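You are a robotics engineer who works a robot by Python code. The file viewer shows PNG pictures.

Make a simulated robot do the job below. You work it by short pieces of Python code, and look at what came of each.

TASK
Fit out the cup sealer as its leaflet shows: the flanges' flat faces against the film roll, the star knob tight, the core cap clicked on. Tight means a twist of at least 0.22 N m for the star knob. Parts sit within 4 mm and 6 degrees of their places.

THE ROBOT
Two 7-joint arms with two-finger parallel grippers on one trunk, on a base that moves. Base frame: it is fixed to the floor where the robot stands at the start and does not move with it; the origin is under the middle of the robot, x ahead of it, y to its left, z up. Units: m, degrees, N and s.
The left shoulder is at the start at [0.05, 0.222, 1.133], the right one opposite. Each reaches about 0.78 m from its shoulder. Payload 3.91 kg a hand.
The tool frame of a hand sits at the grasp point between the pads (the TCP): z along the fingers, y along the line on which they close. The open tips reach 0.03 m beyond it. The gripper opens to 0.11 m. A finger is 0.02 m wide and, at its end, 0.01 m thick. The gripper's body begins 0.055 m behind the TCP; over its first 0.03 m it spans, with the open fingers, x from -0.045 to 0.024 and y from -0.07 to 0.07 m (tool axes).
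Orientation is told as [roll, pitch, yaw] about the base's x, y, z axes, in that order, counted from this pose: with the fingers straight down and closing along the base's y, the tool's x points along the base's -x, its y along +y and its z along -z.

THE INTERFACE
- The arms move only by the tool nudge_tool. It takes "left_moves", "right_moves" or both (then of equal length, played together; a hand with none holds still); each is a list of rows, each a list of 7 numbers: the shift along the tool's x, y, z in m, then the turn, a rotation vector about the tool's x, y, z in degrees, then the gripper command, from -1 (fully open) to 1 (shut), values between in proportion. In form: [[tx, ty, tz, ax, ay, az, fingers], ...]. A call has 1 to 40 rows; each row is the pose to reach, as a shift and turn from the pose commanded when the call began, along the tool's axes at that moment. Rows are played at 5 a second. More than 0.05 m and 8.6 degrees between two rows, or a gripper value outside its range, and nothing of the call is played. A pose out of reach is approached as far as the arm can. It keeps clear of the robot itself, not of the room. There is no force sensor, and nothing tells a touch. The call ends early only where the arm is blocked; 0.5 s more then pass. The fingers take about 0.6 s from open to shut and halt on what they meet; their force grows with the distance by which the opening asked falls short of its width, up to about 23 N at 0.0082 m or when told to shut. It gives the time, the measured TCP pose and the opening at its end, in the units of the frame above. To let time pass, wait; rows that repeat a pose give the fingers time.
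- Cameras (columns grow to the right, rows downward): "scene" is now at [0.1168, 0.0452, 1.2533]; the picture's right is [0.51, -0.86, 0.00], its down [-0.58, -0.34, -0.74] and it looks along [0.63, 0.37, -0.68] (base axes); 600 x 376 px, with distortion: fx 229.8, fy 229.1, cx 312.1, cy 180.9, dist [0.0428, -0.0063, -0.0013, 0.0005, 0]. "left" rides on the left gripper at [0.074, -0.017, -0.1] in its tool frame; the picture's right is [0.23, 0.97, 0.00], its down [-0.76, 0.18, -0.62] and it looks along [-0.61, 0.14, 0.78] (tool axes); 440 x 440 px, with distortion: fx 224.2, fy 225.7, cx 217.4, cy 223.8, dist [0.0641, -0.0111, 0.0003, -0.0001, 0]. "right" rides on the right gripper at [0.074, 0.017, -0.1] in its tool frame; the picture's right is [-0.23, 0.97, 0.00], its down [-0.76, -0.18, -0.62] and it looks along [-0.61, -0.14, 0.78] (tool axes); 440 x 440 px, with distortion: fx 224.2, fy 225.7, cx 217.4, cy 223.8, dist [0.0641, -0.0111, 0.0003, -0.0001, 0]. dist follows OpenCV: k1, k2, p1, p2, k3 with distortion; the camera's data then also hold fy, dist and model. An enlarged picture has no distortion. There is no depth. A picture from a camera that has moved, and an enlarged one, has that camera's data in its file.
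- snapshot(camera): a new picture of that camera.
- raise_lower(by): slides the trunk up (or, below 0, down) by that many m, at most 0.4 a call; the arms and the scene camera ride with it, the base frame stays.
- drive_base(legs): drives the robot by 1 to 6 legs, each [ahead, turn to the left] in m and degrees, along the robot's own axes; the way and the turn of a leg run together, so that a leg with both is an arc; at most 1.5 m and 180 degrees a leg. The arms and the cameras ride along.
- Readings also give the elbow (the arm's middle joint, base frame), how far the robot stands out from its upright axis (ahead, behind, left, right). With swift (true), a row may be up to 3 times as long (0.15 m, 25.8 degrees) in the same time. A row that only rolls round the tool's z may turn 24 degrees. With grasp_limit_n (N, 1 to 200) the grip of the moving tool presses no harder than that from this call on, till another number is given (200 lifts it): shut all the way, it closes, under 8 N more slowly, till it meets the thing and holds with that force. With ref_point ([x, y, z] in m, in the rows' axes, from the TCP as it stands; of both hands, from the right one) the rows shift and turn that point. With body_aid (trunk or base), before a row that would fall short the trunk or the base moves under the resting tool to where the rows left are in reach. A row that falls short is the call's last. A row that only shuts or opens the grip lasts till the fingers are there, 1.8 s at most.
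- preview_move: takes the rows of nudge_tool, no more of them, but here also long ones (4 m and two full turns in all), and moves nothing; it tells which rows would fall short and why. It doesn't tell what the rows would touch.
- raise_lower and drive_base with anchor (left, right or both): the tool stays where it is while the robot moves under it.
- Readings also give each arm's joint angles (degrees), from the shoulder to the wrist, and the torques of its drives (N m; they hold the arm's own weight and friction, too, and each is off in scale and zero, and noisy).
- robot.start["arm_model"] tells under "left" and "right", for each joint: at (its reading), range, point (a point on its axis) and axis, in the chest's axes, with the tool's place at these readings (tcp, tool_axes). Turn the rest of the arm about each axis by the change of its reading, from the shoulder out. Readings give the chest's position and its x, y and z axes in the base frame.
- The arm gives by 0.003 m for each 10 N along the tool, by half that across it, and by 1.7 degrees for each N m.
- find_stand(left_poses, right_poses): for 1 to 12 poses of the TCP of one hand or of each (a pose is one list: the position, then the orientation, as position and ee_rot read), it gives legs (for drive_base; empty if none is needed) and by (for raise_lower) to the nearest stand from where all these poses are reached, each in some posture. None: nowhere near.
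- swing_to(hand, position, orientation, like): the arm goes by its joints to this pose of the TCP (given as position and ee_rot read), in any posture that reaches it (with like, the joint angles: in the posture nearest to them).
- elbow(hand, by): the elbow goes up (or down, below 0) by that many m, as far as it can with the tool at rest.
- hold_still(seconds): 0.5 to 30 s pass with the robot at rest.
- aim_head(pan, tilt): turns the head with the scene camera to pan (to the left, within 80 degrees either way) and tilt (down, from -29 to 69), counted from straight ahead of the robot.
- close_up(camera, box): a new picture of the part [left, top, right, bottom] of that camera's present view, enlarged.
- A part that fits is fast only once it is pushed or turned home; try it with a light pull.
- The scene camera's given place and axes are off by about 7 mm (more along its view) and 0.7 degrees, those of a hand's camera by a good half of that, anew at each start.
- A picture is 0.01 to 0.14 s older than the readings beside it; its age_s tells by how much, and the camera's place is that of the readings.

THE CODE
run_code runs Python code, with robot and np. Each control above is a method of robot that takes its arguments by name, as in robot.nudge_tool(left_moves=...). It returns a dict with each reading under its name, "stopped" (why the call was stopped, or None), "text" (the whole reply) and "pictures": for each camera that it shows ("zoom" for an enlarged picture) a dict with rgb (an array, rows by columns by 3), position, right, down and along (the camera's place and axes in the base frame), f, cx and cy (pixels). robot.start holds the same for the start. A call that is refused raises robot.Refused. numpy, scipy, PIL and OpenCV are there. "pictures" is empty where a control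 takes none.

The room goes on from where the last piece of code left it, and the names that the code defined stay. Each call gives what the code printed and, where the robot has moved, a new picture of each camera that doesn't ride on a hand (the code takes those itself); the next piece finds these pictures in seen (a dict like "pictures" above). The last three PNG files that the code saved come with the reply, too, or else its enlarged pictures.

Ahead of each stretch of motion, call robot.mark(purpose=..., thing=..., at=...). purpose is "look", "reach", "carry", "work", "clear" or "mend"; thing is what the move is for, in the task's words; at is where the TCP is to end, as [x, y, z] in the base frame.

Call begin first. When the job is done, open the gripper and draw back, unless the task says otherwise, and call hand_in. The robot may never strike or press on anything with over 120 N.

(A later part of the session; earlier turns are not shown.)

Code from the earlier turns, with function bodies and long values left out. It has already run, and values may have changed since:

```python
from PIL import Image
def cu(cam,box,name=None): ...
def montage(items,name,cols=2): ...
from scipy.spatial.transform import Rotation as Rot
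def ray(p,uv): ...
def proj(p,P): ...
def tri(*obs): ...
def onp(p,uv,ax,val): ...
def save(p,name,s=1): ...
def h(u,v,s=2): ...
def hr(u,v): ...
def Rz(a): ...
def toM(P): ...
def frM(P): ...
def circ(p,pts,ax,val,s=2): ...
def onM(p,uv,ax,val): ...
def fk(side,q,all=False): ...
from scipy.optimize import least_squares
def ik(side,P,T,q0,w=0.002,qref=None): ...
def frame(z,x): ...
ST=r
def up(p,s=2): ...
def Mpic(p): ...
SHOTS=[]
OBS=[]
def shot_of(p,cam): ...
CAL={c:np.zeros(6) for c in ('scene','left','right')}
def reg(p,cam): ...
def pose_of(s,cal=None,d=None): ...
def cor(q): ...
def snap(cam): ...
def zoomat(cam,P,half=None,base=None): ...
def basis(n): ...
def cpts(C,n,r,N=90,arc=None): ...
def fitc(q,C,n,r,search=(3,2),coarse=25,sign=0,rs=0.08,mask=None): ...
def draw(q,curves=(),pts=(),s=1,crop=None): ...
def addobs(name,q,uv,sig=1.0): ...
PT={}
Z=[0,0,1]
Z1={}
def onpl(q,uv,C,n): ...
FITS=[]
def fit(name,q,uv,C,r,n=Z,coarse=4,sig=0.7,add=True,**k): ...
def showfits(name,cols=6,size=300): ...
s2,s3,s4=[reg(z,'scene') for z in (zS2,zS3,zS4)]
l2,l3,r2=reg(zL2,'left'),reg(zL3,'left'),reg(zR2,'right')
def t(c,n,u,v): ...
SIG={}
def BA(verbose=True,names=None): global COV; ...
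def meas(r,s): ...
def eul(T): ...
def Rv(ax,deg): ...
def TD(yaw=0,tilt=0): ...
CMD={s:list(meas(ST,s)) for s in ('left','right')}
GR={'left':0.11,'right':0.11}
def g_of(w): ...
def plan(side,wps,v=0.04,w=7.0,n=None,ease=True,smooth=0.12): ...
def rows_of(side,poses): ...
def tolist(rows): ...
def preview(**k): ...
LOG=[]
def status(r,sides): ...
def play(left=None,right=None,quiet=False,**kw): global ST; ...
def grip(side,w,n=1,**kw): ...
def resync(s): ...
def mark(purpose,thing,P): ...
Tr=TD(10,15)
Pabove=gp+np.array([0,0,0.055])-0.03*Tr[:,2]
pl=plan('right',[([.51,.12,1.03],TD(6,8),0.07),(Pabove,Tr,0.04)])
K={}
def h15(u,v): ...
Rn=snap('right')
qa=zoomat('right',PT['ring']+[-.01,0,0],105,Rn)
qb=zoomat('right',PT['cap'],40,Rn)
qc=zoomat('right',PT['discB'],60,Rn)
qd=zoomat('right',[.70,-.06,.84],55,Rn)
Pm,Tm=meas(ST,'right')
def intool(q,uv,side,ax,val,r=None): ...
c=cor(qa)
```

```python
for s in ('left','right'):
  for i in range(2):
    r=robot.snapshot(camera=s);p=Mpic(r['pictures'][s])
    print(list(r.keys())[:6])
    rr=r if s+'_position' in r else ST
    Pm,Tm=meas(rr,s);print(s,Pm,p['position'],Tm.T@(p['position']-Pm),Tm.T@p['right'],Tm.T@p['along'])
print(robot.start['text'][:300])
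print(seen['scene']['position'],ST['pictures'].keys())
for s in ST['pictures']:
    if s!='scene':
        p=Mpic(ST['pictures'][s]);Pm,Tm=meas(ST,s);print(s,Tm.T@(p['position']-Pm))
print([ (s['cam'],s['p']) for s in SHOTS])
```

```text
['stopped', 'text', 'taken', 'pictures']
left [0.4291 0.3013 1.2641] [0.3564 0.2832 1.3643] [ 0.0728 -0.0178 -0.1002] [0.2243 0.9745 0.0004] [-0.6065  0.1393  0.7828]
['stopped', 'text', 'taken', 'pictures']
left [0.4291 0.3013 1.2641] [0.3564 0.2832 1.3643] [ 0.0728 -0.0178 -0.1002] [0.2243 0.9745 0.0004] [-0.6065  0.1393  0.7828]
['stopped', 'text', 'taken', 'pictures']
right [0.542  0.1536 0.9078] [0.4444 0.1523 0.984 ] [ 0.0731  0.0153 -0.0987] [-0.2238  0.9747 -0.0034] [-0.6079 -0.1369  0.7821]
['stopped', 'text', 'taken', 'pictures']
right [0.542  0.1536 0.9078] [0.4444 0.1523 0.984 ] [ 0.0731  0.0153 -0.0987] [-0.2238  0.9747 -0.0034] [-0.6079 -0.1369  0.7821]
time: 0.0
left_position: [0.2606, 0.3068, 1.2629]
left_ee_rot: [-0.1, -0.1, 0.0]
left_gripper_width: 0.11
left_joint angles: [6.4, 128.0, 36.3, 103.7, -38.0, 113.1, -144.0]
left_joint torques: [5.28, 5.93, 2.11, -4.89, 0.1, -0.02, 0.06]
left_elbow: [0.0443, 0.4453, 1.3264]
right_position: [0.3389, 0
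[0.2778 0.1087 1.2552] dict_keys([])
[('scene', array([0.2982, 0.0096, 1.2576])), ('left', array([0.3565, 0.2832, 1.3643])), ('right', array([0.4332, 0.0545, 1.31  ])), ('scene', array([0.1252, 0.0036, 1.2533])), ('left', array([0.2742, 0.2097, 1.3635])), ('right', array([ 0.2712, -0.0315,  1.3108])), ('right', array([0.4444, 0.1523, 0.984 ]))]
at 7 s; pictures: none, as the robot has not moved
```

```python
def nomcam(s):
    sg=1 if s=='left' else -1;a=np.radians(13)*sg;b=np.radians(38.5)
    right=np.array([np.sin(a),np.cos(a),0]);along=np.array([-np.sin(b)*np.cos(a),np.sin(b)*np.sin(a),np.cos(b)])
    return np.array([.0737,-.017*sg,-.1]),np.c_[right,np.cross(along,right),along]
def tcam(q,cal=None):
    P,R=nomcam(q['cam']);cal=CAL[q['cam']] if cal is None else cal
    P=P+R@cal[:3];R=R@Rot.from_rotvec(cal[3:]).as_matrix();o=dict(q);o.update(position=P,right=R[:,0],down=R[:,1],along=R[:,2]);return o
def zoomtool(cam,P,half=37):
    b=snap(cam);u,v=proj(tcam(b),np.array(P,float))[0];u=np.clip(u,half,440-half);v=np.clip(v,half,440-half)
    return reg(robot.close_up(camera=cam,box=[int(u-half),int(v-half),int(u+half),int(v+half)])['pictures']['zoom'],cam)
FQ=[]
for s,w in (('left',.11),('right',.0402)):
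    for sg in (-1,1):
        q=zoomtool(s,[0.003,sg*w/2,.028]);FQ.append((q,sg,w))
montage([draw(q,pts=proj(tcam(q),np.array([[.01,sg*w/2,.03],[-.01,sg*w/2,.03]])),s=2) for q,sg,w in FQ],'a.png')
```

```text
at 7 s; pictures: a.png
```

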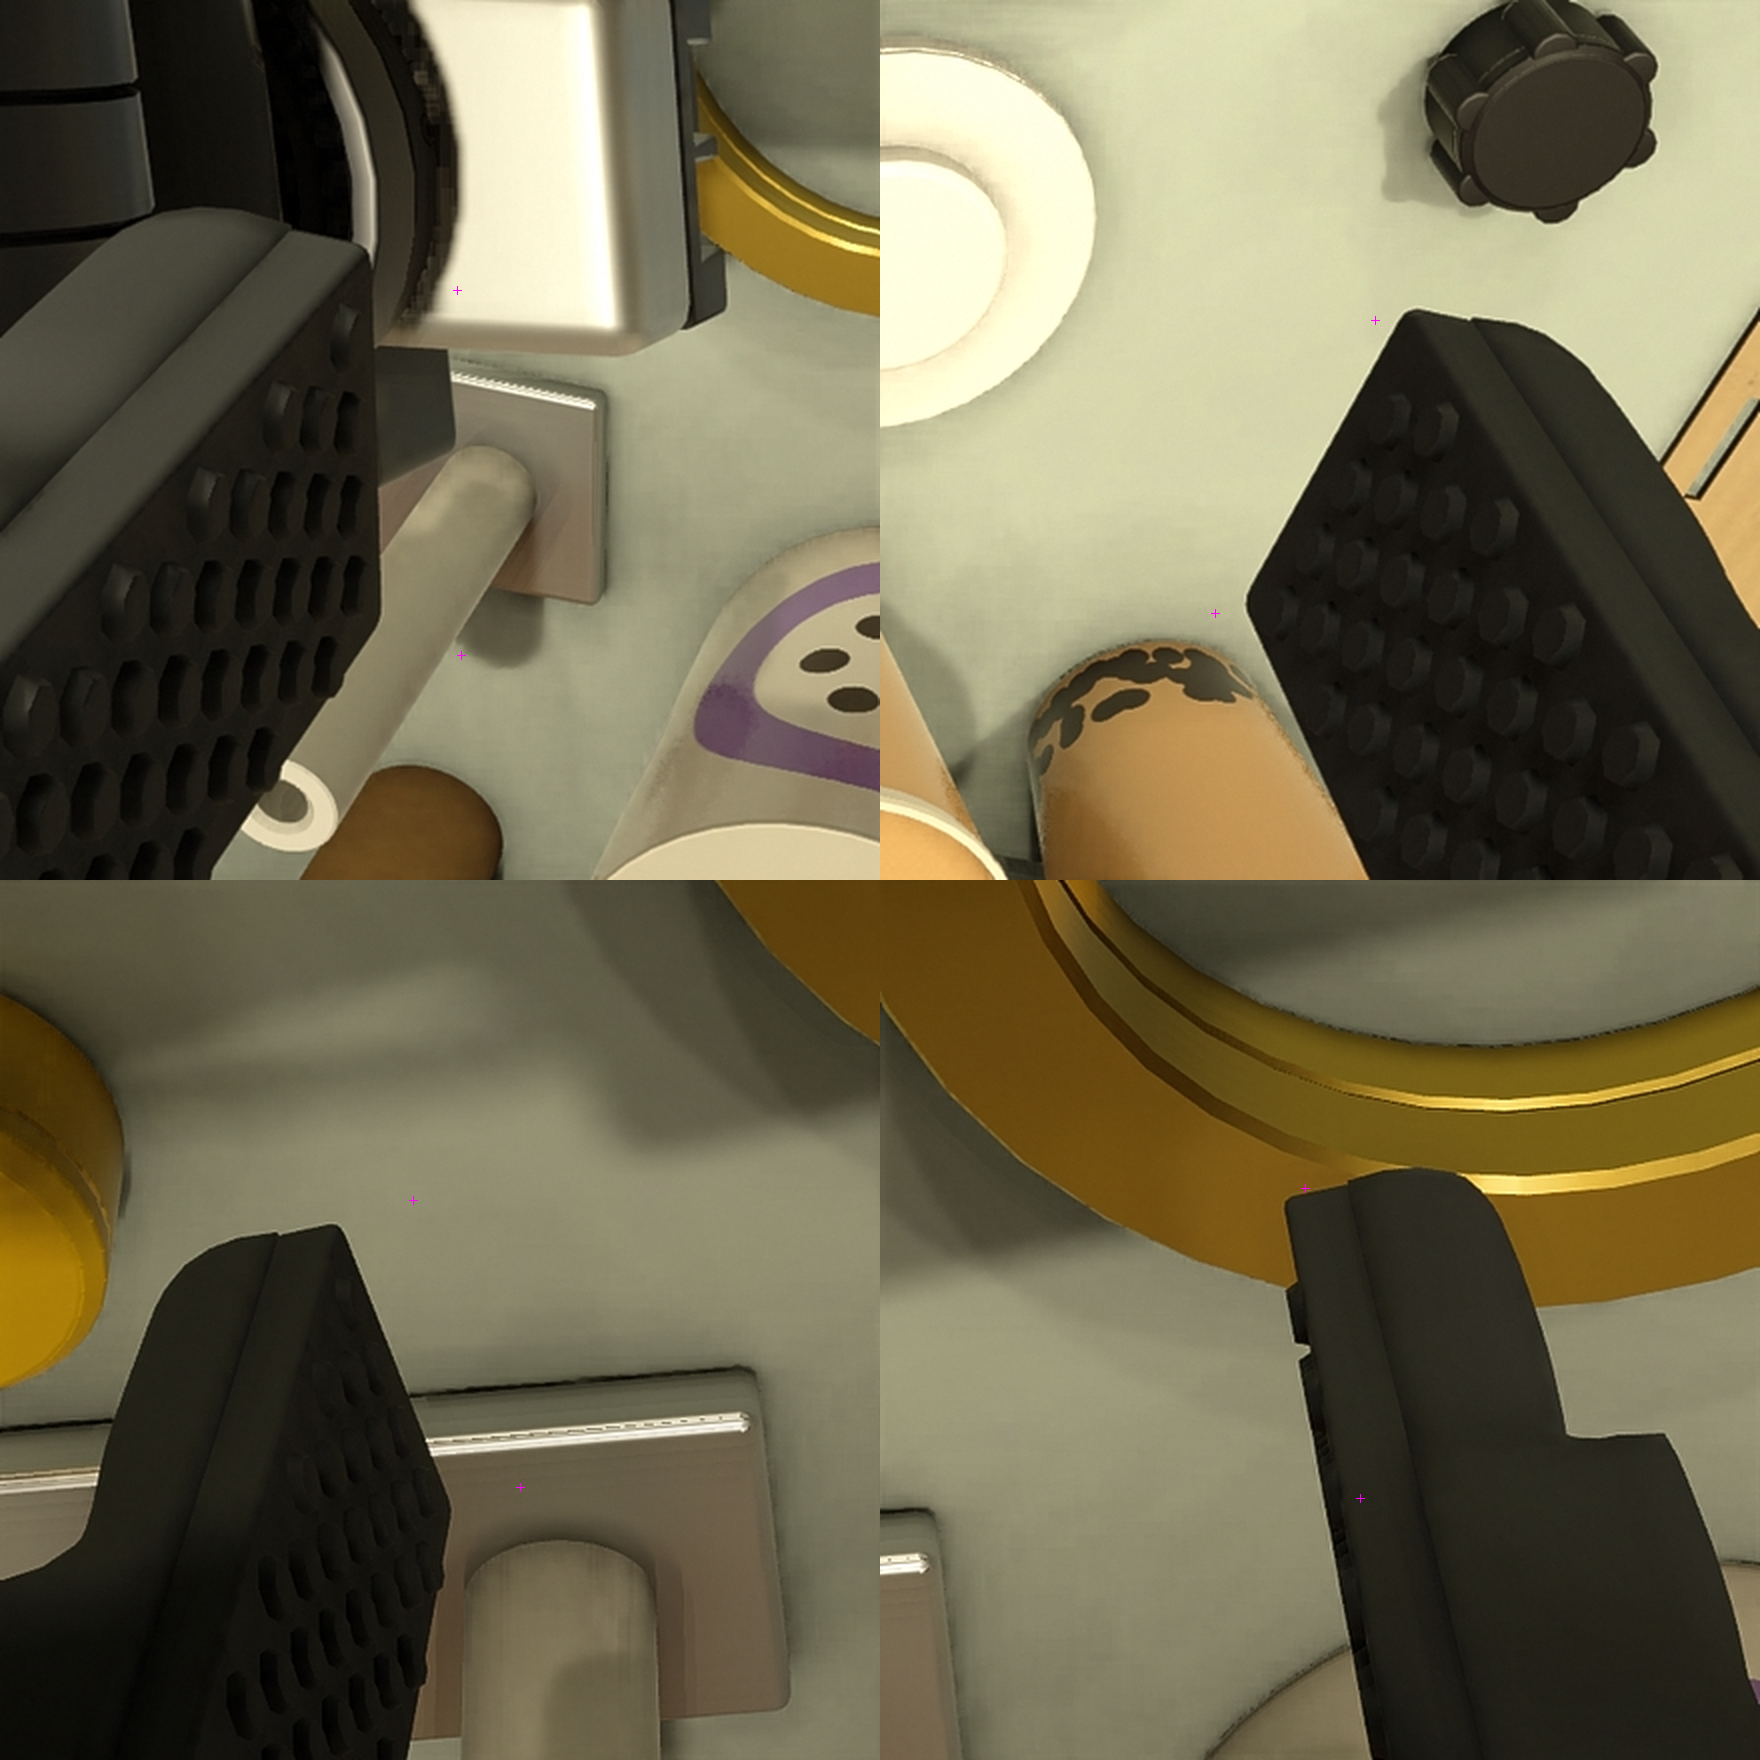

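```python
TOBS=[]
def nxy(q,uv):
    o,d=ray(q,uv);c=np.array([d@q['right'],d@q['down'],d@q['along']]);return c[:2]/c[2]
def addf(q,uv,sx,sy,w,sig=2.0): TOBS.append((q['cam'],sx,sy,w,nxy(q,uv),sig/q['f']))
addf(FQ[0][0],h(372,252),1,-1,.11);addf(FQ[0][0],h(382,616),-1,-1,.11);addf(FQ[1][0],h(528,307),1,1,.11);addf(FQ[1][0],h(365,603),-1,1,.11)
addf(FQ[2][0],h(341,342),1,-1,.0402);addf(FQ[2][0],h(451,632),-1,-1,.0402);addf(FQ[3][0],h(404,317),1,1,.0402)
addf(Z1['right','rollerL'],(309,78),1,1,.11);addf(Z1['right','rollerL'],(310,252),-1,1,.11);addf(K['right','pinR'],(305,68),-1,-1,.11);addf(Z1['right','tray'],(76,211),1,-1,.11)
FP=np.zeros(3);CON=[]
def BA(verbose=True):
    global FP
    cnt={}
    for o in OBS: cnt.setdefault(o[0],[]).append(o)
    names=[n for n in cnt if len(cnt[n])>=2]
    for n in names:
        if n not in PT:
            A=np.zeros((3,3));b=np.zeros(3)
            for o in cnt[n]:
                P,R=pose_of(SHOTS[o[1]]);d=R@np.r_[o[2],1];d/=np.linalg.norm(d);M=np.eye(3)-np.outer(d,d);A+=M;b+=M@P
            PT[n]=np.linalg.solve(A,b)
    ob=[o for o in OBS if o[0] in names];sh=sorted({o[1] for o in ob});cams=list(CAL)
    si=np.array([sh.index(o[1]) for o in ob]);pi=np.array([names.index(o[0]) for o in ob]);xy=np.array([o[2] for o in ob]);sg=np.array([o[3] for o in ob])
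    ci=np.array([cams.index(SHOTS[k]['cam']) for k in sh]);P0=np.array([SHOTS[k]['p'] for k in sh]);R0=np.array([SHOTS[k]['R'] for k in sh])
    sc=np.array([[.004,.004,.007]+[np.radians(.45)]*3]+[[.0025,.0025,.004]+[np.radians(.3)]*3]*2)
    ss=np.array([[SHOTS[k].get('sp',.0008)]*3+[np.radians(SHOTS[k].get('sr',.1))]*3 for k in sh]);N0=21+6*len(sh)
    tc=np.array([cams.index(o[0]) for o in TOBS]);tP=np.array([nomcam(o[0])[0] for o in TOBS]);tR=np.array([nomcam(o[0])[1] for o in TOBS]);tA=np.array([o[1:4] for o in TOBS]);txy=np.array([o[4] for o in TOBS]);tsg=np.array([o[5] for o in TOBS])
    def un(x): return x[:18].reshape(3,6)*sc,x[21:N0].reshape(-1,6)*ss,x[N0:].reshape(-1,3)*1e-3
    def res(x,raw=False):
        c,d,X=un(x);fp=x[18:21]*[.0005,.001,.001]+[.01,.001,.03]
        P=P0+np.einsum('nij,nj->ni',R0,c[ci,:3])+d[:,:3];R=Rot.from_rotvec(d[:,3:]).as_matrix()@R0@Rot.from_rotvec(c[ci,3:]).as_matrix()
        Y=np.einsum('nji,nj->ni',R[si],X[pi]-P[si]);e=(Y[:,:2]/Y[:,2:]-xy)/sg[:,None]
        F=np.c_[tA[:,0]*fp[0],tA[:,1]*(tA[:,2]/2+fp[1]),np.full(len(tA),fp[2])]
        Y=np.einsum('nji,nj->ni',tR@Rot.from_rotvec(c[tc,3:]).as_matrix(),F-tP-np.einsum('nij,nj->ni',tR,c[tc,:3]));e2=(Y[:,:2]/Y[:,2:]-txy)/tsg[:,None]
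        if raw:return e,e2,fp
        e=np.r_[e,e2];e=e/np.sqrt(np.sqrt(1+(e**2).sum(1,keepdims=True)/4))
        D=dict(zip(names,X))
        return np.r_[e.ravel(),x[:N0],[f(D) for f in CON]]
    x0=np.r_[(np.array([CAL[c] for c in cams])/sc).ravel(),FP,(np.array([SHOTS[k]['d'] for k in sh])/ss).ravel(),np.array([PT[n] for n in names]).ravel()*1e3]
    r=least_squares(res,x0,method='lm');c,d,X=un(r.x);FP=r.x[18:21]
    for k,n in enumerate(cams):CAL[n]=c[k]
    for k,n in enumerate(sh):SHOTS[n]['d']=d[k]
    cov=np.linalg.inv(r.jac.T@r.jac);sd=np.sqrt(np.diag(cov))
    for k,n in enumerate(names):PT[n]=X[k];SIG[n]=sd[N0+3*k:][:3]
    e,e2,fp=res(r.x,True)
    print('rms',np.sqrt((e**2).mean()).round(2),np.sqrt((e2**2).mean()).round(2),'shot rms',np.sqrt((r.x[21:N0]**2).mean()).round(2),'finger',fp,'outliers',[(o[0],o[1],ee.round(1).tolist()) for o,ee in zip(ob,e) if np.abs(ee).max()>3])
    if verbose:
        for k,n in enumerate(cams):print(n,(c[k,:3]*1e3).round(1),np.degrees(c[k,3:]).round(2),'sd',(sd[6*k:6*k+3]*sc[k,:3]*1e3).round(1),np.degrees(sd[6*k+3:6*k+6]*sc[k,3:]).round(2))
        for n in (names if verbose is True else verbose):print(n,PT[n],SIG[n].round(1))
BA()
```

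```text
rms 0.42 0.81 shot rms 0.31 finger [0.0098 0.0009 0.0294] outliers []
scene [ 0.8  0.1 13.5] [-0.05  0.12 -0.32] sd [1.2 1.7 1.2] [0.18 0.14 0.12]
left [-0.4  1.7 10.4] [-0.14 -0.05 -0.07] sd [0.4 0.7 0.9] [0.14 0.13 0.09]
right [ 3.2 -1.3  0.6] [ 0.05 -0.11  0.19] sd [0.4 0.7 1. ] [0.15 0.12 0.09]
ring [0.5442 0.2047 0.8194] [1.1 0.8 1.7]
discA [0.5322 0.3401 0.8049] [1.1 1.  1.8]
discB [0.6589 0.3675 0.8044] [1.3 1.1 1.8]
hubA [0.5322 0.3401 0.8208] [1.1 0.9 1.8]
roll [0.7059 0.224  0.9259] [1.4 0.8 1.6]
core [0.7624 0.1123 0.9309] [1.4 0.8 1.6]
rollerL [0.6638 0.1292 0.9396] [1.2 0.7 1.6]
rollerR [0.6643 0.0655 0.9399] [1.3 0.7 1.6]
tray [ 0.6972 -0.1319  0.837 ] [2.1 1.2 2.4]
trayFL [ 0.6326 -0.0594  0.8338] [1.4 1.  1.8]
trayFR [ 0.6336 -0.2056  0.8359] [2.2 1.6 2.8]
cheekLL [ 0.7669 -0.048   0.8384] [1.9 1.1 2. ]
cheekRR [ 0.7668 -0.2149  0.84  ] [3.  1.9 3. ]
pinL [ 0.7532 -0.0184  0.9157] [2.9 1.  2.6]
cap [0.6009 0.0806 0.8179] [1.2 0.8 1.7]
studL [ 0.7011 -0.0711  1.0673] [1.7 1.  1.6]
studR [ 0.7488 -0.2078  1.0495] [4.4 2.3 2.4]
pinR [ 0.7548 -0.2447  0.9157] [4.4 2.5 3.4]
knob [0.5588 0.604  0.8285] [1.6 2.2 2.5]
cardc [0.5499 0.6933 0.7996] [1.8 3.  3.1]
at 7 s; pictures: none, as the robot has not moved
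```

```python
tip=PT['ring']-0.0503*Tr[:,1]+[0.001,0,-0.0068];Pg=tip-0.03*Tr[:,2]
mark('reach','ring',Pg)
r=play(right=plan('right',[(Pg+[0,0,.02],Tr,.032),(Pg,Tr,.03)],v=.025))
r=grip('right',0.0)
Rn=snap('right');q=zoomtool('right',[0,.04,.025],130);save(q,'a.png',2)
```

```text
right at [0.5462 0.1543 0.8485] err mm [-0.1  0.4  6.9] deg [-0.3 -0.6  0.2] w 0.0305 
  q [92.3, -17.4, -112.5, 78.5, 80.6, -67.5, 90.3] tau [6.7, -0.45, 2.38, 0.39, 0.43, 0.6, -0.09] elbow [ 0.5  -0.12  1.14]
t 8.2 stopped None chest z 1.134
right at [0.5485 0.1545 0.8499] err mm [2.2 0.6 8.3] deg [-0.4 -0.2 -0. ] w 0.0 
  q [92.3, -17.4, -112.3, 78.1, 80.9, -67.6, 89.8] tau [10.3, -0.53, 5.39, -0.32, -0.24, 0.41, -0.15] elbow [ 0.5  -0.12  1.14]
t 8.9 stopped stopped in row 1 (right hand): the arm was blocked; the commanded pose is now the measured one chest z 1.1342
time: 8.9
left_position: [0.3054, 0.428, 1.2636]
left_ee_rot: [0.0, 0.0, 19.7]
left_gripper_width: 0.11
left_joint angles: [6.5, 127.8, 36.1, 104.0, -38.1, 113.0, -143.9]
left_joint torques: [4.79, 6.64, 2.31, -5.21, 0.12, 0.01, 0.04]
left_elbow: [0.0511, 0.487, 1.3259]
right_position: [0.4655, 0.3287, 0.8499]
right_ee_rot: [-0.4, -15.1, 29.6]
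right_gripper_width: 0.0
right_joint angles: [92.3, -17.4, -112.3, 78.1, 80.9, -67.6, 89.8]
right_joint torques: [10.3, -0.53, 5.39, -0.32, -0.24, 0.41, -0.15]
right_elbow: [0.5082, 0.0531, 1.1378]
right joints allow a turn about the tool's z of: [80.0, -260.0]
trunk travel left (down, up): [-0.377, 0.106]
robot x, y, heading: [0.1598, 0.0529, 19.5]
stands out: [0.411, 0.293, 0.524, 0.293]
chest position: [0.1599, 0.0501, 1.1342]
chest axes: [[0.9423, 0.3347, 0.0003], [-0.3347, 0.9423, 0.0002], [-0.0002, -0.0003, 1.0]]
head pan, tilt: [10.1, 40.0]
stopped in row 1 (right hand): the arm was blocked; the commanded pose is now the measured one
at 9 s; pictures: scene, a.png
```

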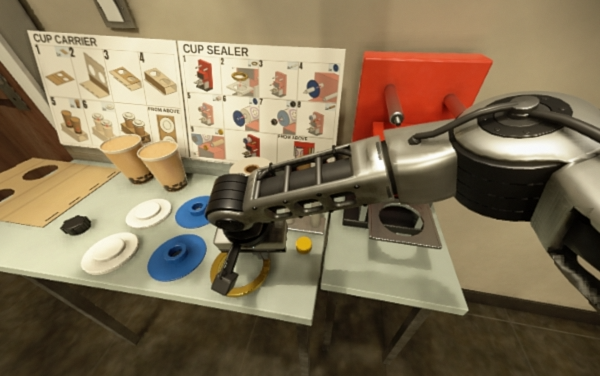

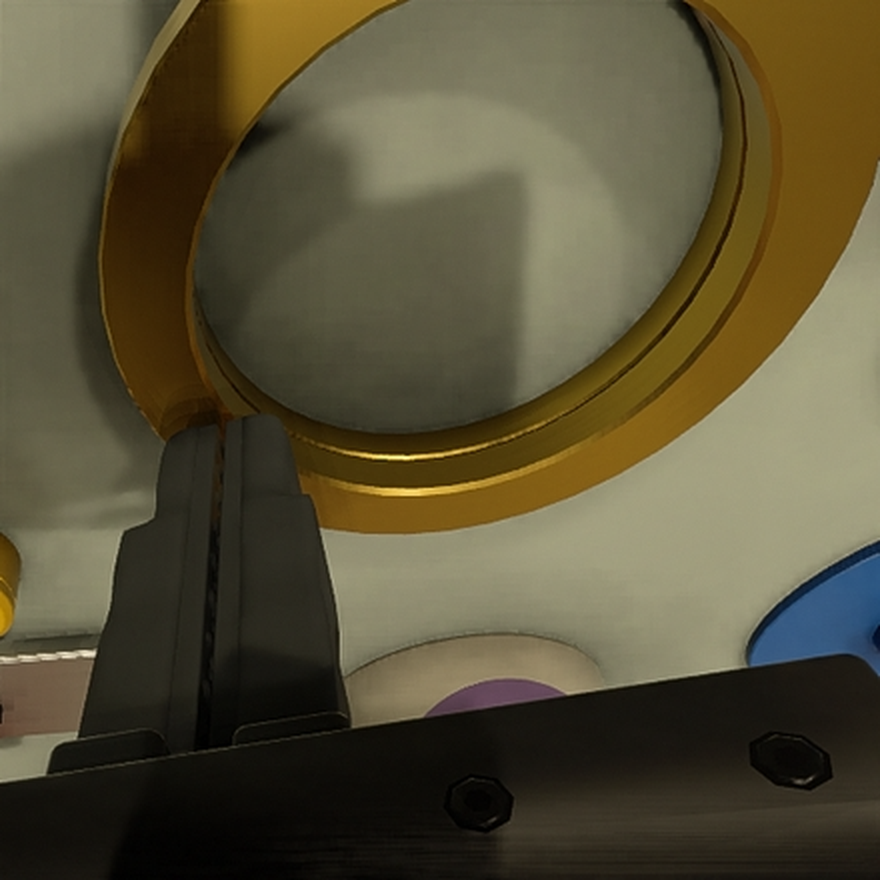

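```python
resync('right');GR['right']=0.0
qs=zoomat('scene',[.548,.17,.83]);ql=zoomat('left',[.548,.17,.84],50);qr=zoomtool('right',[0,.0,.03],45)
Rn=snap('right');Ln=snap('left')
montage([up(qs,1.46),up(ql),up(qr),draw(Rn,[proj(cor(Rn),cpts(PT['ring'],Z,rr,180)) for rr in (.0575,.043)],s=2)],'a.png')
def jac(side,q):
    P,T,pts,ax=fk(side,q,True);return np.r_[np.cross(ax,P-pts).T,ax.T]
qq=LOG[-2][1]['right'][2];dt=np.array(LOG[-2][1]['right'][3])-np.array(LOG[-3][1]['right'][3])
J=jac('right',qq);print(J.round(2));print(dt);W=np.array([1,1,1,1,4,4,8.]);print('wrench on hand',-np.linalg.lstsq(J.T*W[:,None],dt*W,rcond=None)[0])
print(fk('right',qq)[0]+[.1675,-.007,1.134],fk('right',LOG[-3][1]['right'][2])[0]+[.1675,-.007,1.131])
```

```text
[[ 0.29  0.38 -0.1  -0.36 -0.17 -0.03  0.  ]
 [ 0.   -0.32  0.29  0.   -0.03  0.19  0.  ]
 [ 0.33  0.02  0.27 -0.06 -0.05 -0.    0.  ]
 [ 0.    0.04  0.95 -0.15 -0.07  0.95  0.26]
 [-1.    0.    0.3   0.37  0.92  0.18  0.04]
 [ 0.   -1.    0.04  0.92 -0.38  0.26 -0.96]]
[-5.53 -0.96 -4.51  0.97  0.56  0.58 -0.02]
wrench on hand [-0.3143 -1.9871 18.4433 -0.1937  0.1788 -0.0666]
[0.5466 0.1531 0.8479] [0.5417 0.1529 0.9086]
at 9 s; pictures: a.png
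```

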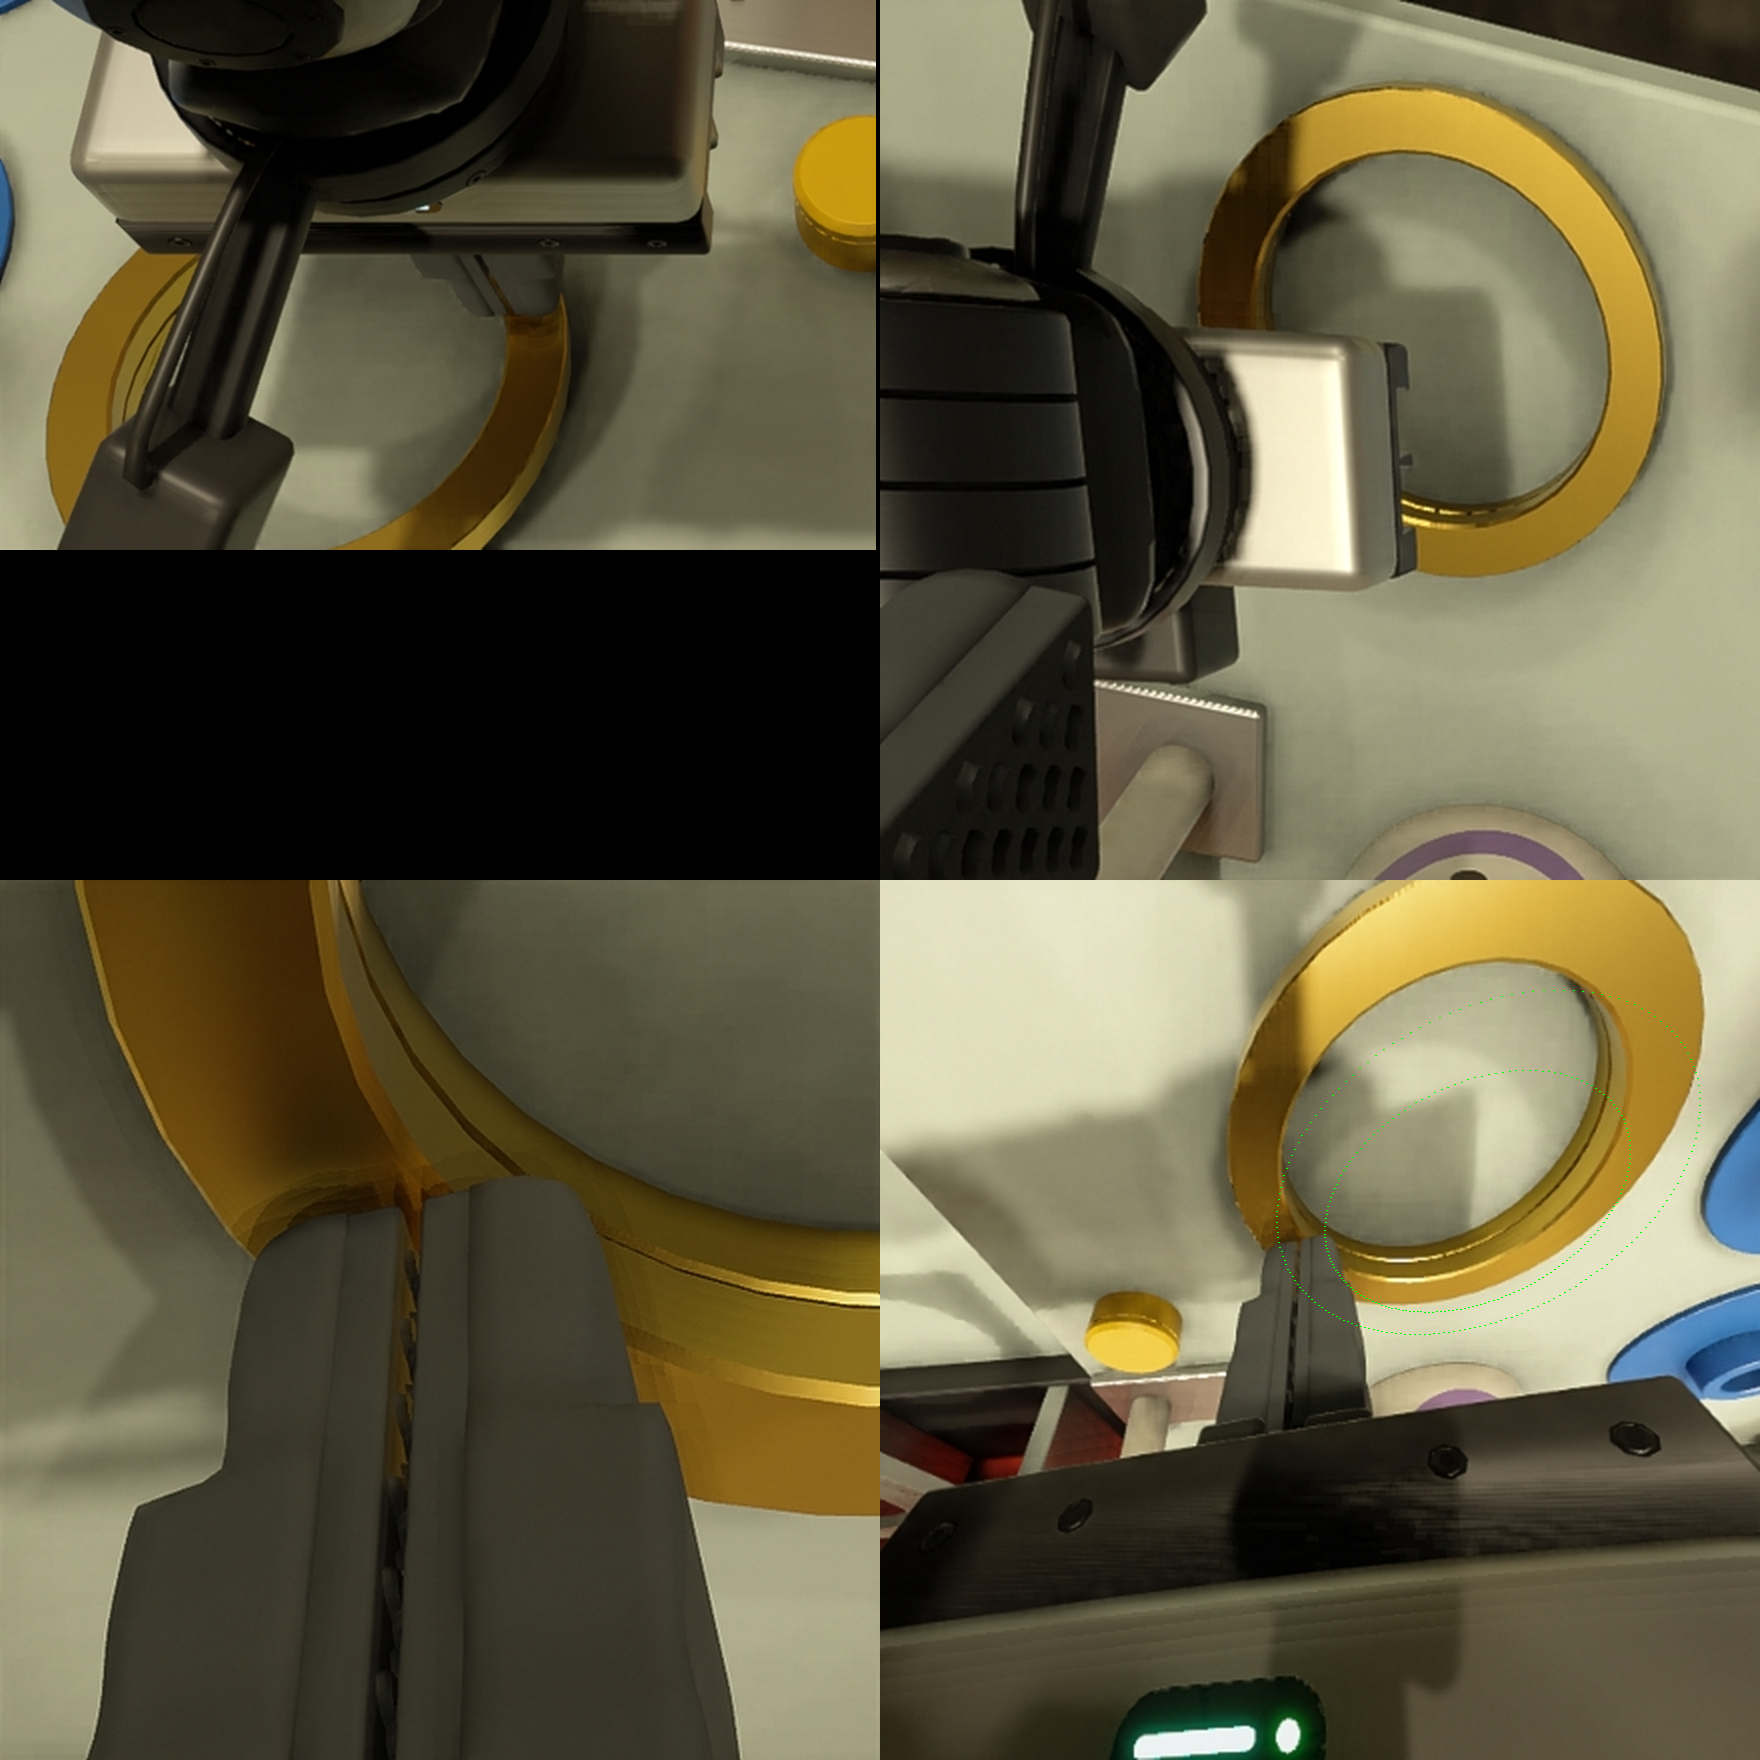

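```python
qr2=zoomat('right',PT['ring']+[-.025,-.005,0],140)
f1=fit('ringL',ql,h(1432-880,332),PT['ring'],.0573,coarse=10,rs=.01,add=False);print(f1['C'],f1['r'])
f2=fit('ringR',qr2,None,f1['C'],.0435,coarse=20,rs=.02,add=False);print(f2['C'],f2['r'])
f3=fit('ringR',qr2,None,f2['C'],.057,coarse=10,rs=.02,add=False);print(f3['C'],f3['r'])
print(PT['ring'],tip)
showfits('a.png',size=440)
c=cor(Rn)
Image.fromarray(draw(Rn,[proj(c,cpts(PT['cap'],Z,.016)),proj(c,cpts(PT['discB'],Z,.056)),proj(c,cpts(PT['discA'],Z,.056))],s=2)).save('b.png')
print(LOG[-2][1]['right'][:2])
```

```text
[0.5267 0.1924 0.8194] 0.05745752279031991
[0.5243 0.1935 0.8194] 0.0432402536644694
[0.5249 0.1942 0.8194] 0.056736202922422145
[0.5442 0.2047 0.8194] [0.554  0.1552 0.8126]
([array([0.5463, 0.1539, 0.8416]), array([[-0.9513, -0.1736,  0.2549],
       [-0.1677,  0.9848,  0.0449],
       [-0.2588,  0.    , -0.9659]])], (array([0.5462, 0.1543, 0.8485]), array([[-0.9481, -0.177 ,  0.2642],
       [-0.1723,  0.9842,  0.0409],
       [-0.2672, -0.0067, -0.9636]])))
at 9 s; pictures: a.png, b.png
```

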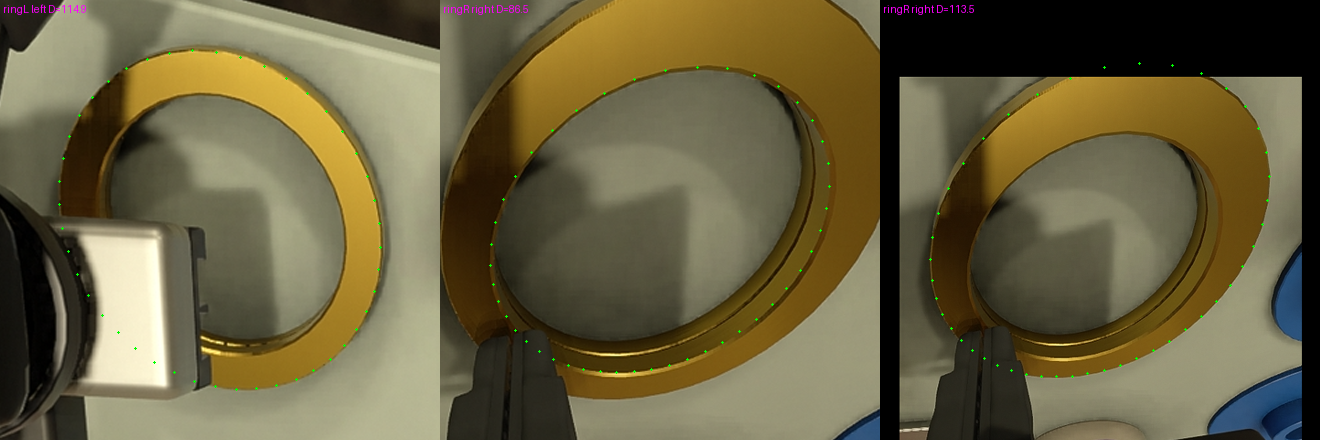

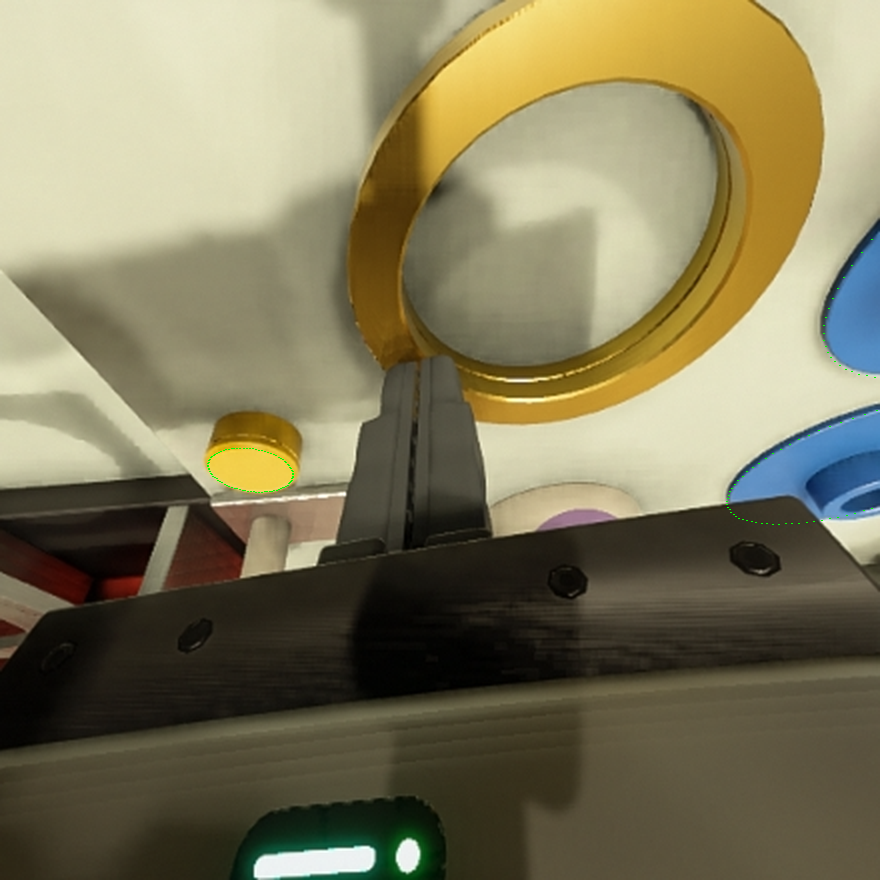

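```python
OBS[:]=[(('ring0',)+o[1:]) if o[0]=='ring' else o for o in OBS];PT['ring0']=PT.pop('ring')
ring=np.array([.525,.1935,.8194])
tip=ring-0.0503*Tr[:,1]+[0.001,0,-0.0068];Pg=tip-0.03*Tr[:,2]
mark('mend','ring',Pg+[0,0,.014])
P0=CMD['right'][0]
r=play(right=plan('right',[(P0+[0,0,.014],Tr,0.0),(Pg+[0,0,.021],Tr,.036),(Pg+[0,0,.014],Tr,.036)],v=.015))
qr2=zoomat('right',ring,140)
f2=fit('ringR',qr2,None,ring,.0435,coarse=12,rs=.02,add=False);print(f2['C'],f2['r'])
f3=fit('ringR',qr2,None,f2['C'],.057,coarse=5,rs=.02,add=False);print(f3['C'],f3['r']);FITS.clear()
Image.fromarray(draw(qr2,[f2['curve'],f3['curve']],s=2)).save('a.png')
```

```text
right at [0.5263 0.1435 0.8545] err mm [-0.8  0.9 -1.1] deg [ 0.  -0.1  0.1] w 0.0364 
  q [93.7, -15.0, -111.7, 86.0, 79.1, -68.3, 95.4] tau [11.03, 0.34, 6.01, -0.31, -0.21, 0.06, -0.12] elbow [ 0.5  -0.13  1.15]
t 10.2 stopped None chest z 1.1344
[0.524  0.1929 0.8194] 0.04322937369696267
[0.5244 0.1931 0.8194] 0.05714968017522157
at 10 s; pictures: scene, a.png
```

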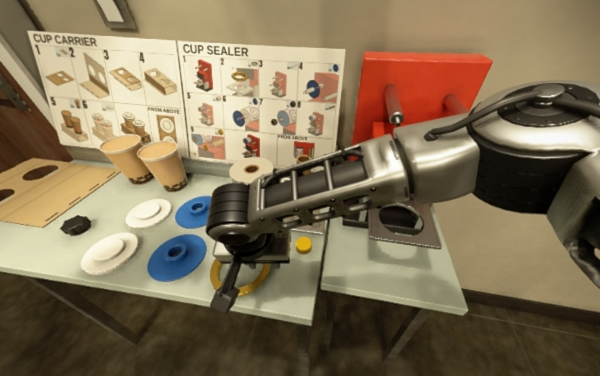

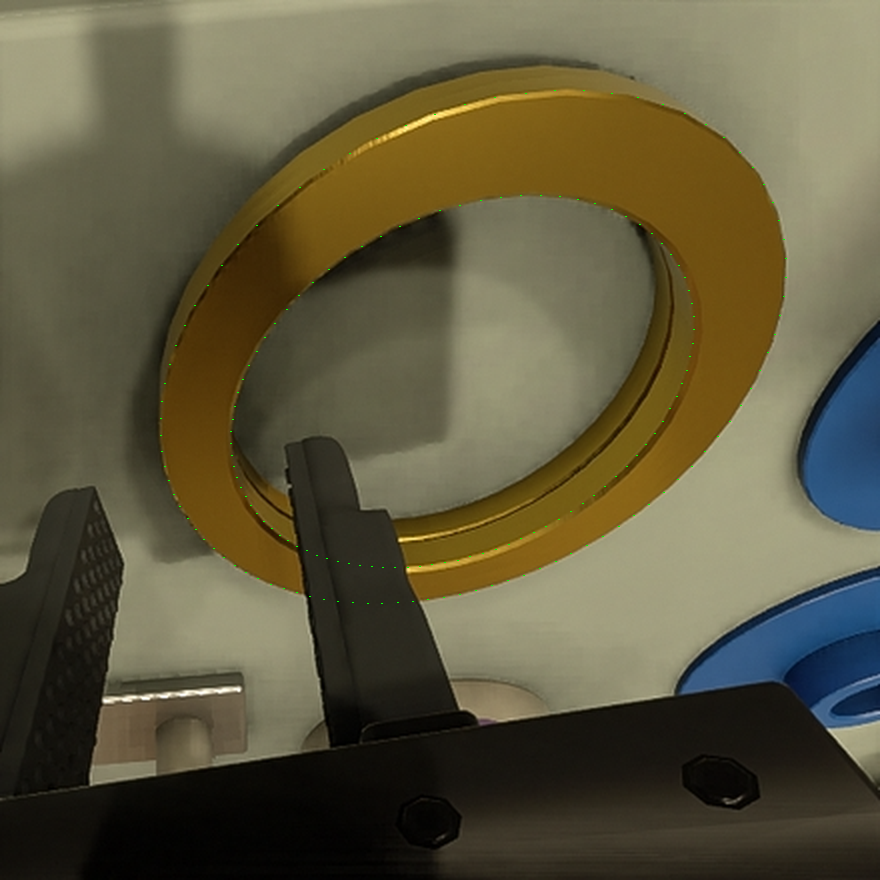

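```python
def err(s): return meas(ST,s)[0]-CMD[s][0]
Pg=CMD['right'][0]+[0,0,-.0135]
mark('reach','ring',Pg)
r=play(right=plan('right',[(Pg,Tr)],v=.008))
if abs(err('right')[2])<.003:
    r=grip('right',0.0)
qr2=zoomat('right',ring,150);save(qr2,'a.png',2)
```

```text
right at [0.5271 0.1417 0.8412] err mm [ 0.  -0.9 -0.9] deg [-0.1 -0.1  0.1] w 0.0364 
  q [92.0, -15.4, -113.0, 84.8, 77.8, -67.4, 95.4] tau [10.99, -0.54, 6.31, -0.11, -0.23, 0.11, 0.01] elbow [ 0.5  -0.13  1.14]
t 11.2 stopped None chest z 1.1344
right at [0.5269 0.1416 0.8411] err mm [-0.2 -1.  -1. ] deg [-0.1 -0.1  0.1] w 0.0147 
  q [92.0, -15.5, -113.0, 84.9, 77.8, -67.4, 95.4] tau [11.84, -0.02, 6.77, -0.34, -0.16, 0.07, -0.08] elbow [ 0.5  -0.13  1.14]
t 11.8 stopped None chest z 1.1344
at 12 s; pictures: scene, a.png
```

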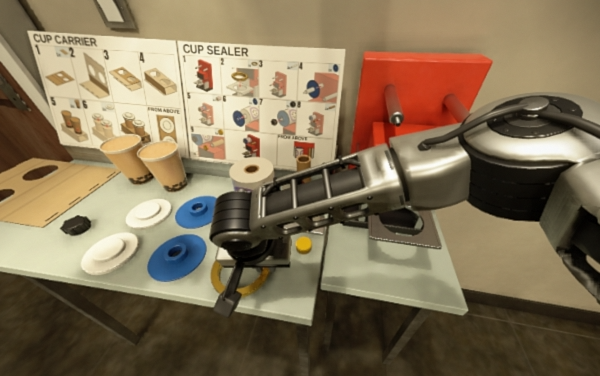

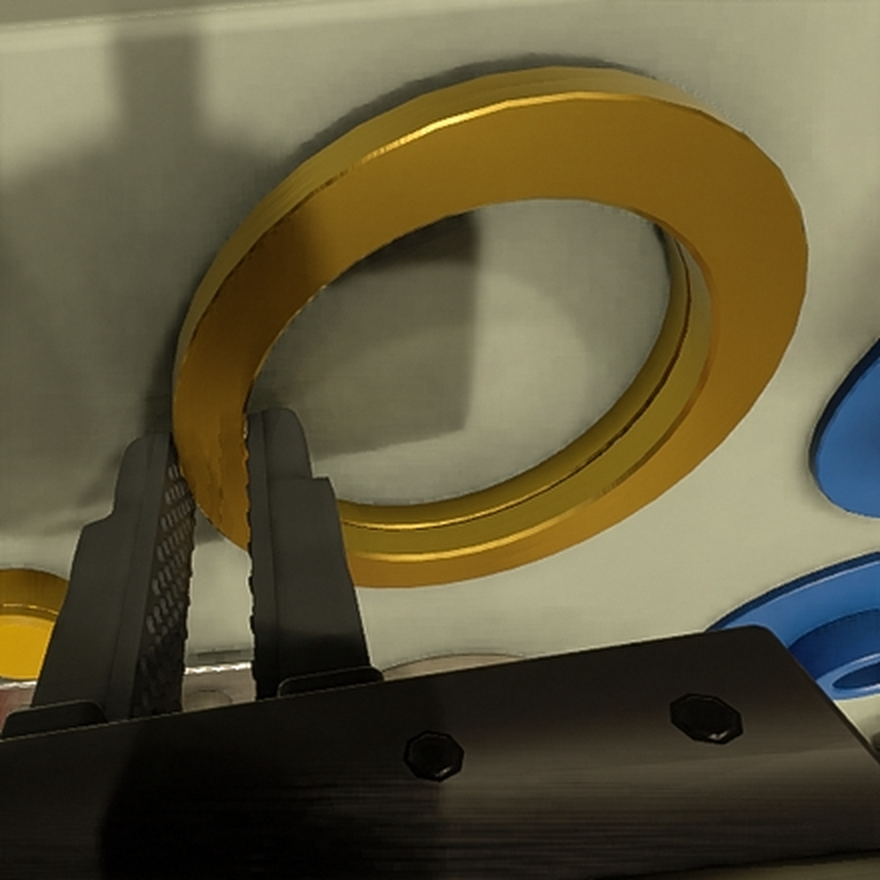

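```python
f3=fit('ringR',qr2,None,ring,.057,coarse=8,rs=.01,add=False);f2=fit('ringR',qr2,None,f3['C'],.0433,coarse=3,rs=.01,add=False);FITS.clear()
print(f2['C'],f3['C'])
Pm,Tm=meas(ST,'right');ring_t=Tm.T@((f2['C']+f3['C'])/2-Pm);print(ring_t);qring0=qr2
Tp=TD(0,15)
Ph=PT['tray']+[0,0,0.008+0.008+0.012]-Tp@ring_t
pl=plan('right',[(Pg+[0,0,.06],Tr),([.545,-.05,.905],TD(5,15)),([.60,-.17,.905],Tp),(Ph+[0,0,.008],Tp),(Ph,Tp)],v=.035)
print(len(pl),Ph);preview(right=pl)
mark('carry','ring',Ph)
r=play(right=pl)
Rn=snap('right')
qr3=zoomat('right',PT['tray']+[0,0,.02],150,Rn);qs=zoomat('scene',PT['tray']+[0,0,.01],60)
montage([up(qr3),up(qs,1.46)],'a.png')
```

```text
[0.5216 0.1906 0.8194] [0.5222 0.1908 0.8194]
[0.0021 0.0492 0.0218]
16 [ 0.6935 -0.181   0.8866]
every row is in reach
right at [ 0.6943 -0.1806  0.8854] err mm [ 0.8  0.4 -1.2] deg [ 0.  -0.3  0.1] w 0.0147 
  q [101.4, 34.9, -118.8, 92.7, 84.7, -59.2, 60.0] tau [14.45, -1.19, 7.0, -0.88, -0.19, 0.3, -0.08] elbow [ 0.47 -0.38  1.18]
t 15.5 stopped None chest z 1.1337
at 15 s; pictures: scene, a.png
```

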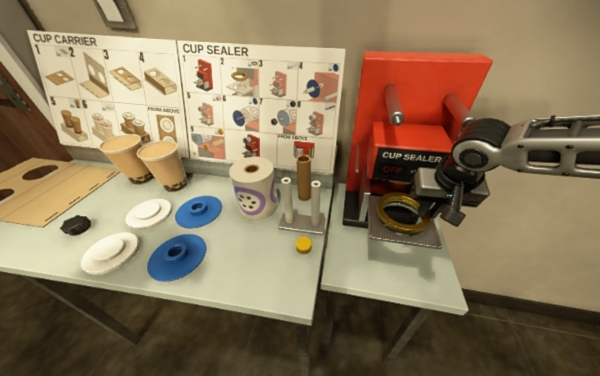

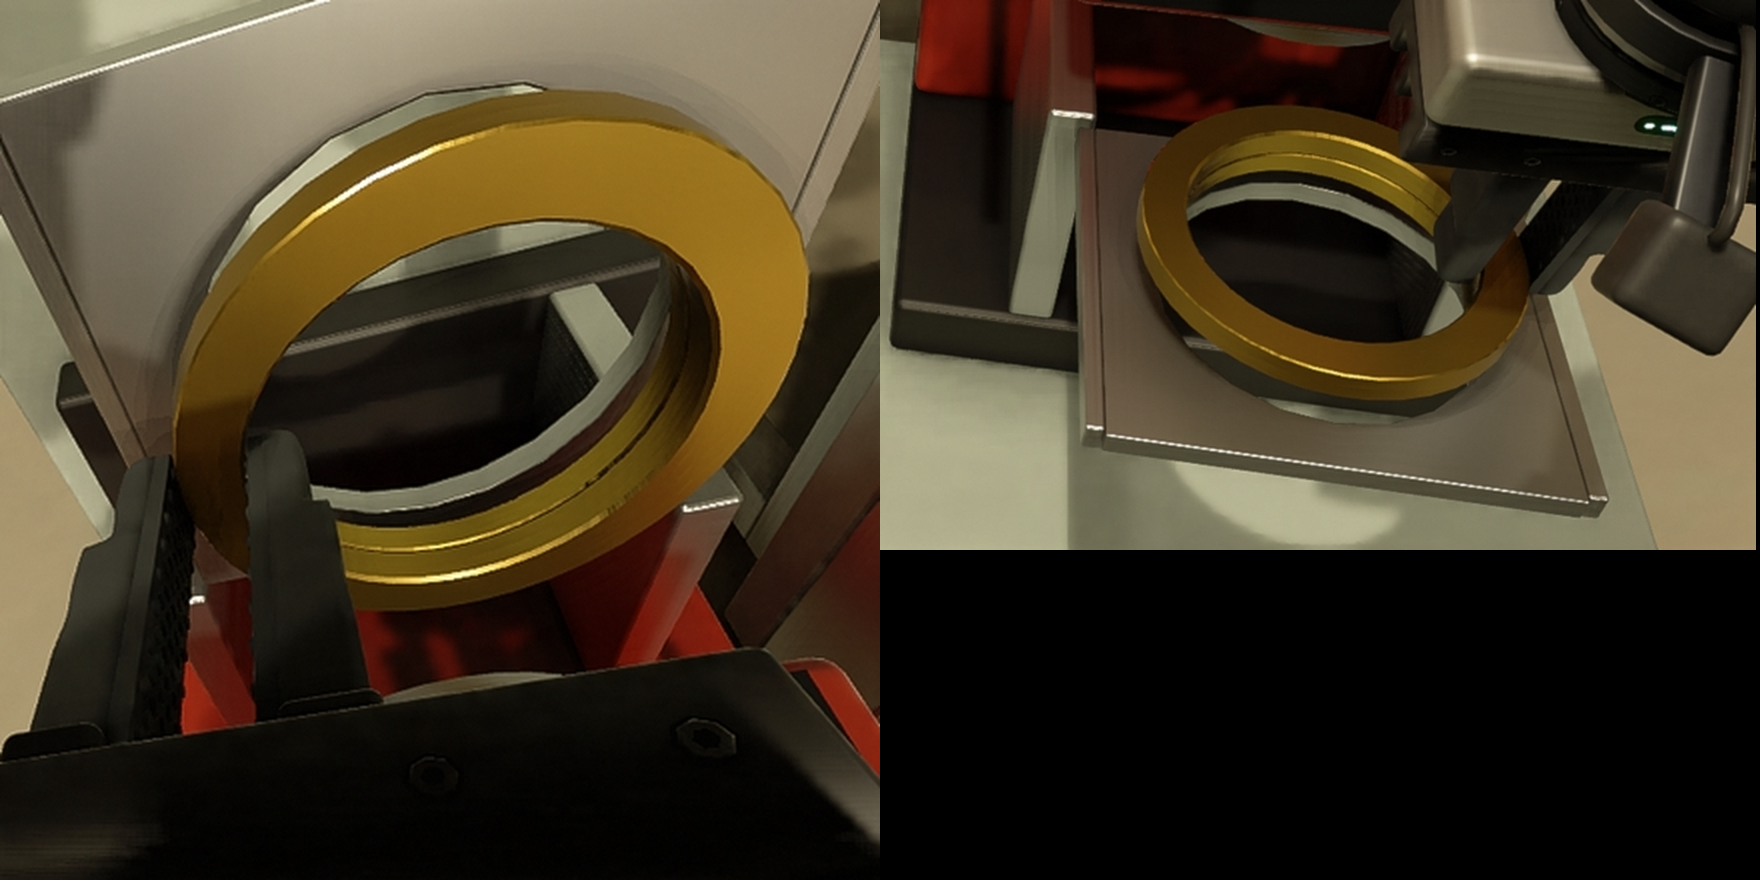

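```python
qa=zoomat('right',PT['trayFR'],40,Rn);qb=zoomat('right',PT['trayFL'],40,Rn)
Pm,Tm=meas(ST,'right');rc=Pm+Tm@ring_t
def ov(q):
    c=cor(q);return draw(q,[proj(c,cpts(PT['tray'],Z,.0507,180)),proj(c,cpts(rc,Z,.0572,180))],proj(c,np.array([PT[k] for k in ('trayFL','trayFR','cheekLL','cheekRR')])),s=2 if q['cam']!='scene' else 1.46)
montage([ov(qr3),ov(qs),ov(qa),ov(qb)],'a.png');print(rc,PT['tray'])
```

```text
[ 0.698  -0.1314  0.8638] [ 0.6972 -0.1319  0.837 ]
at 15 s; pictures: a.png
```

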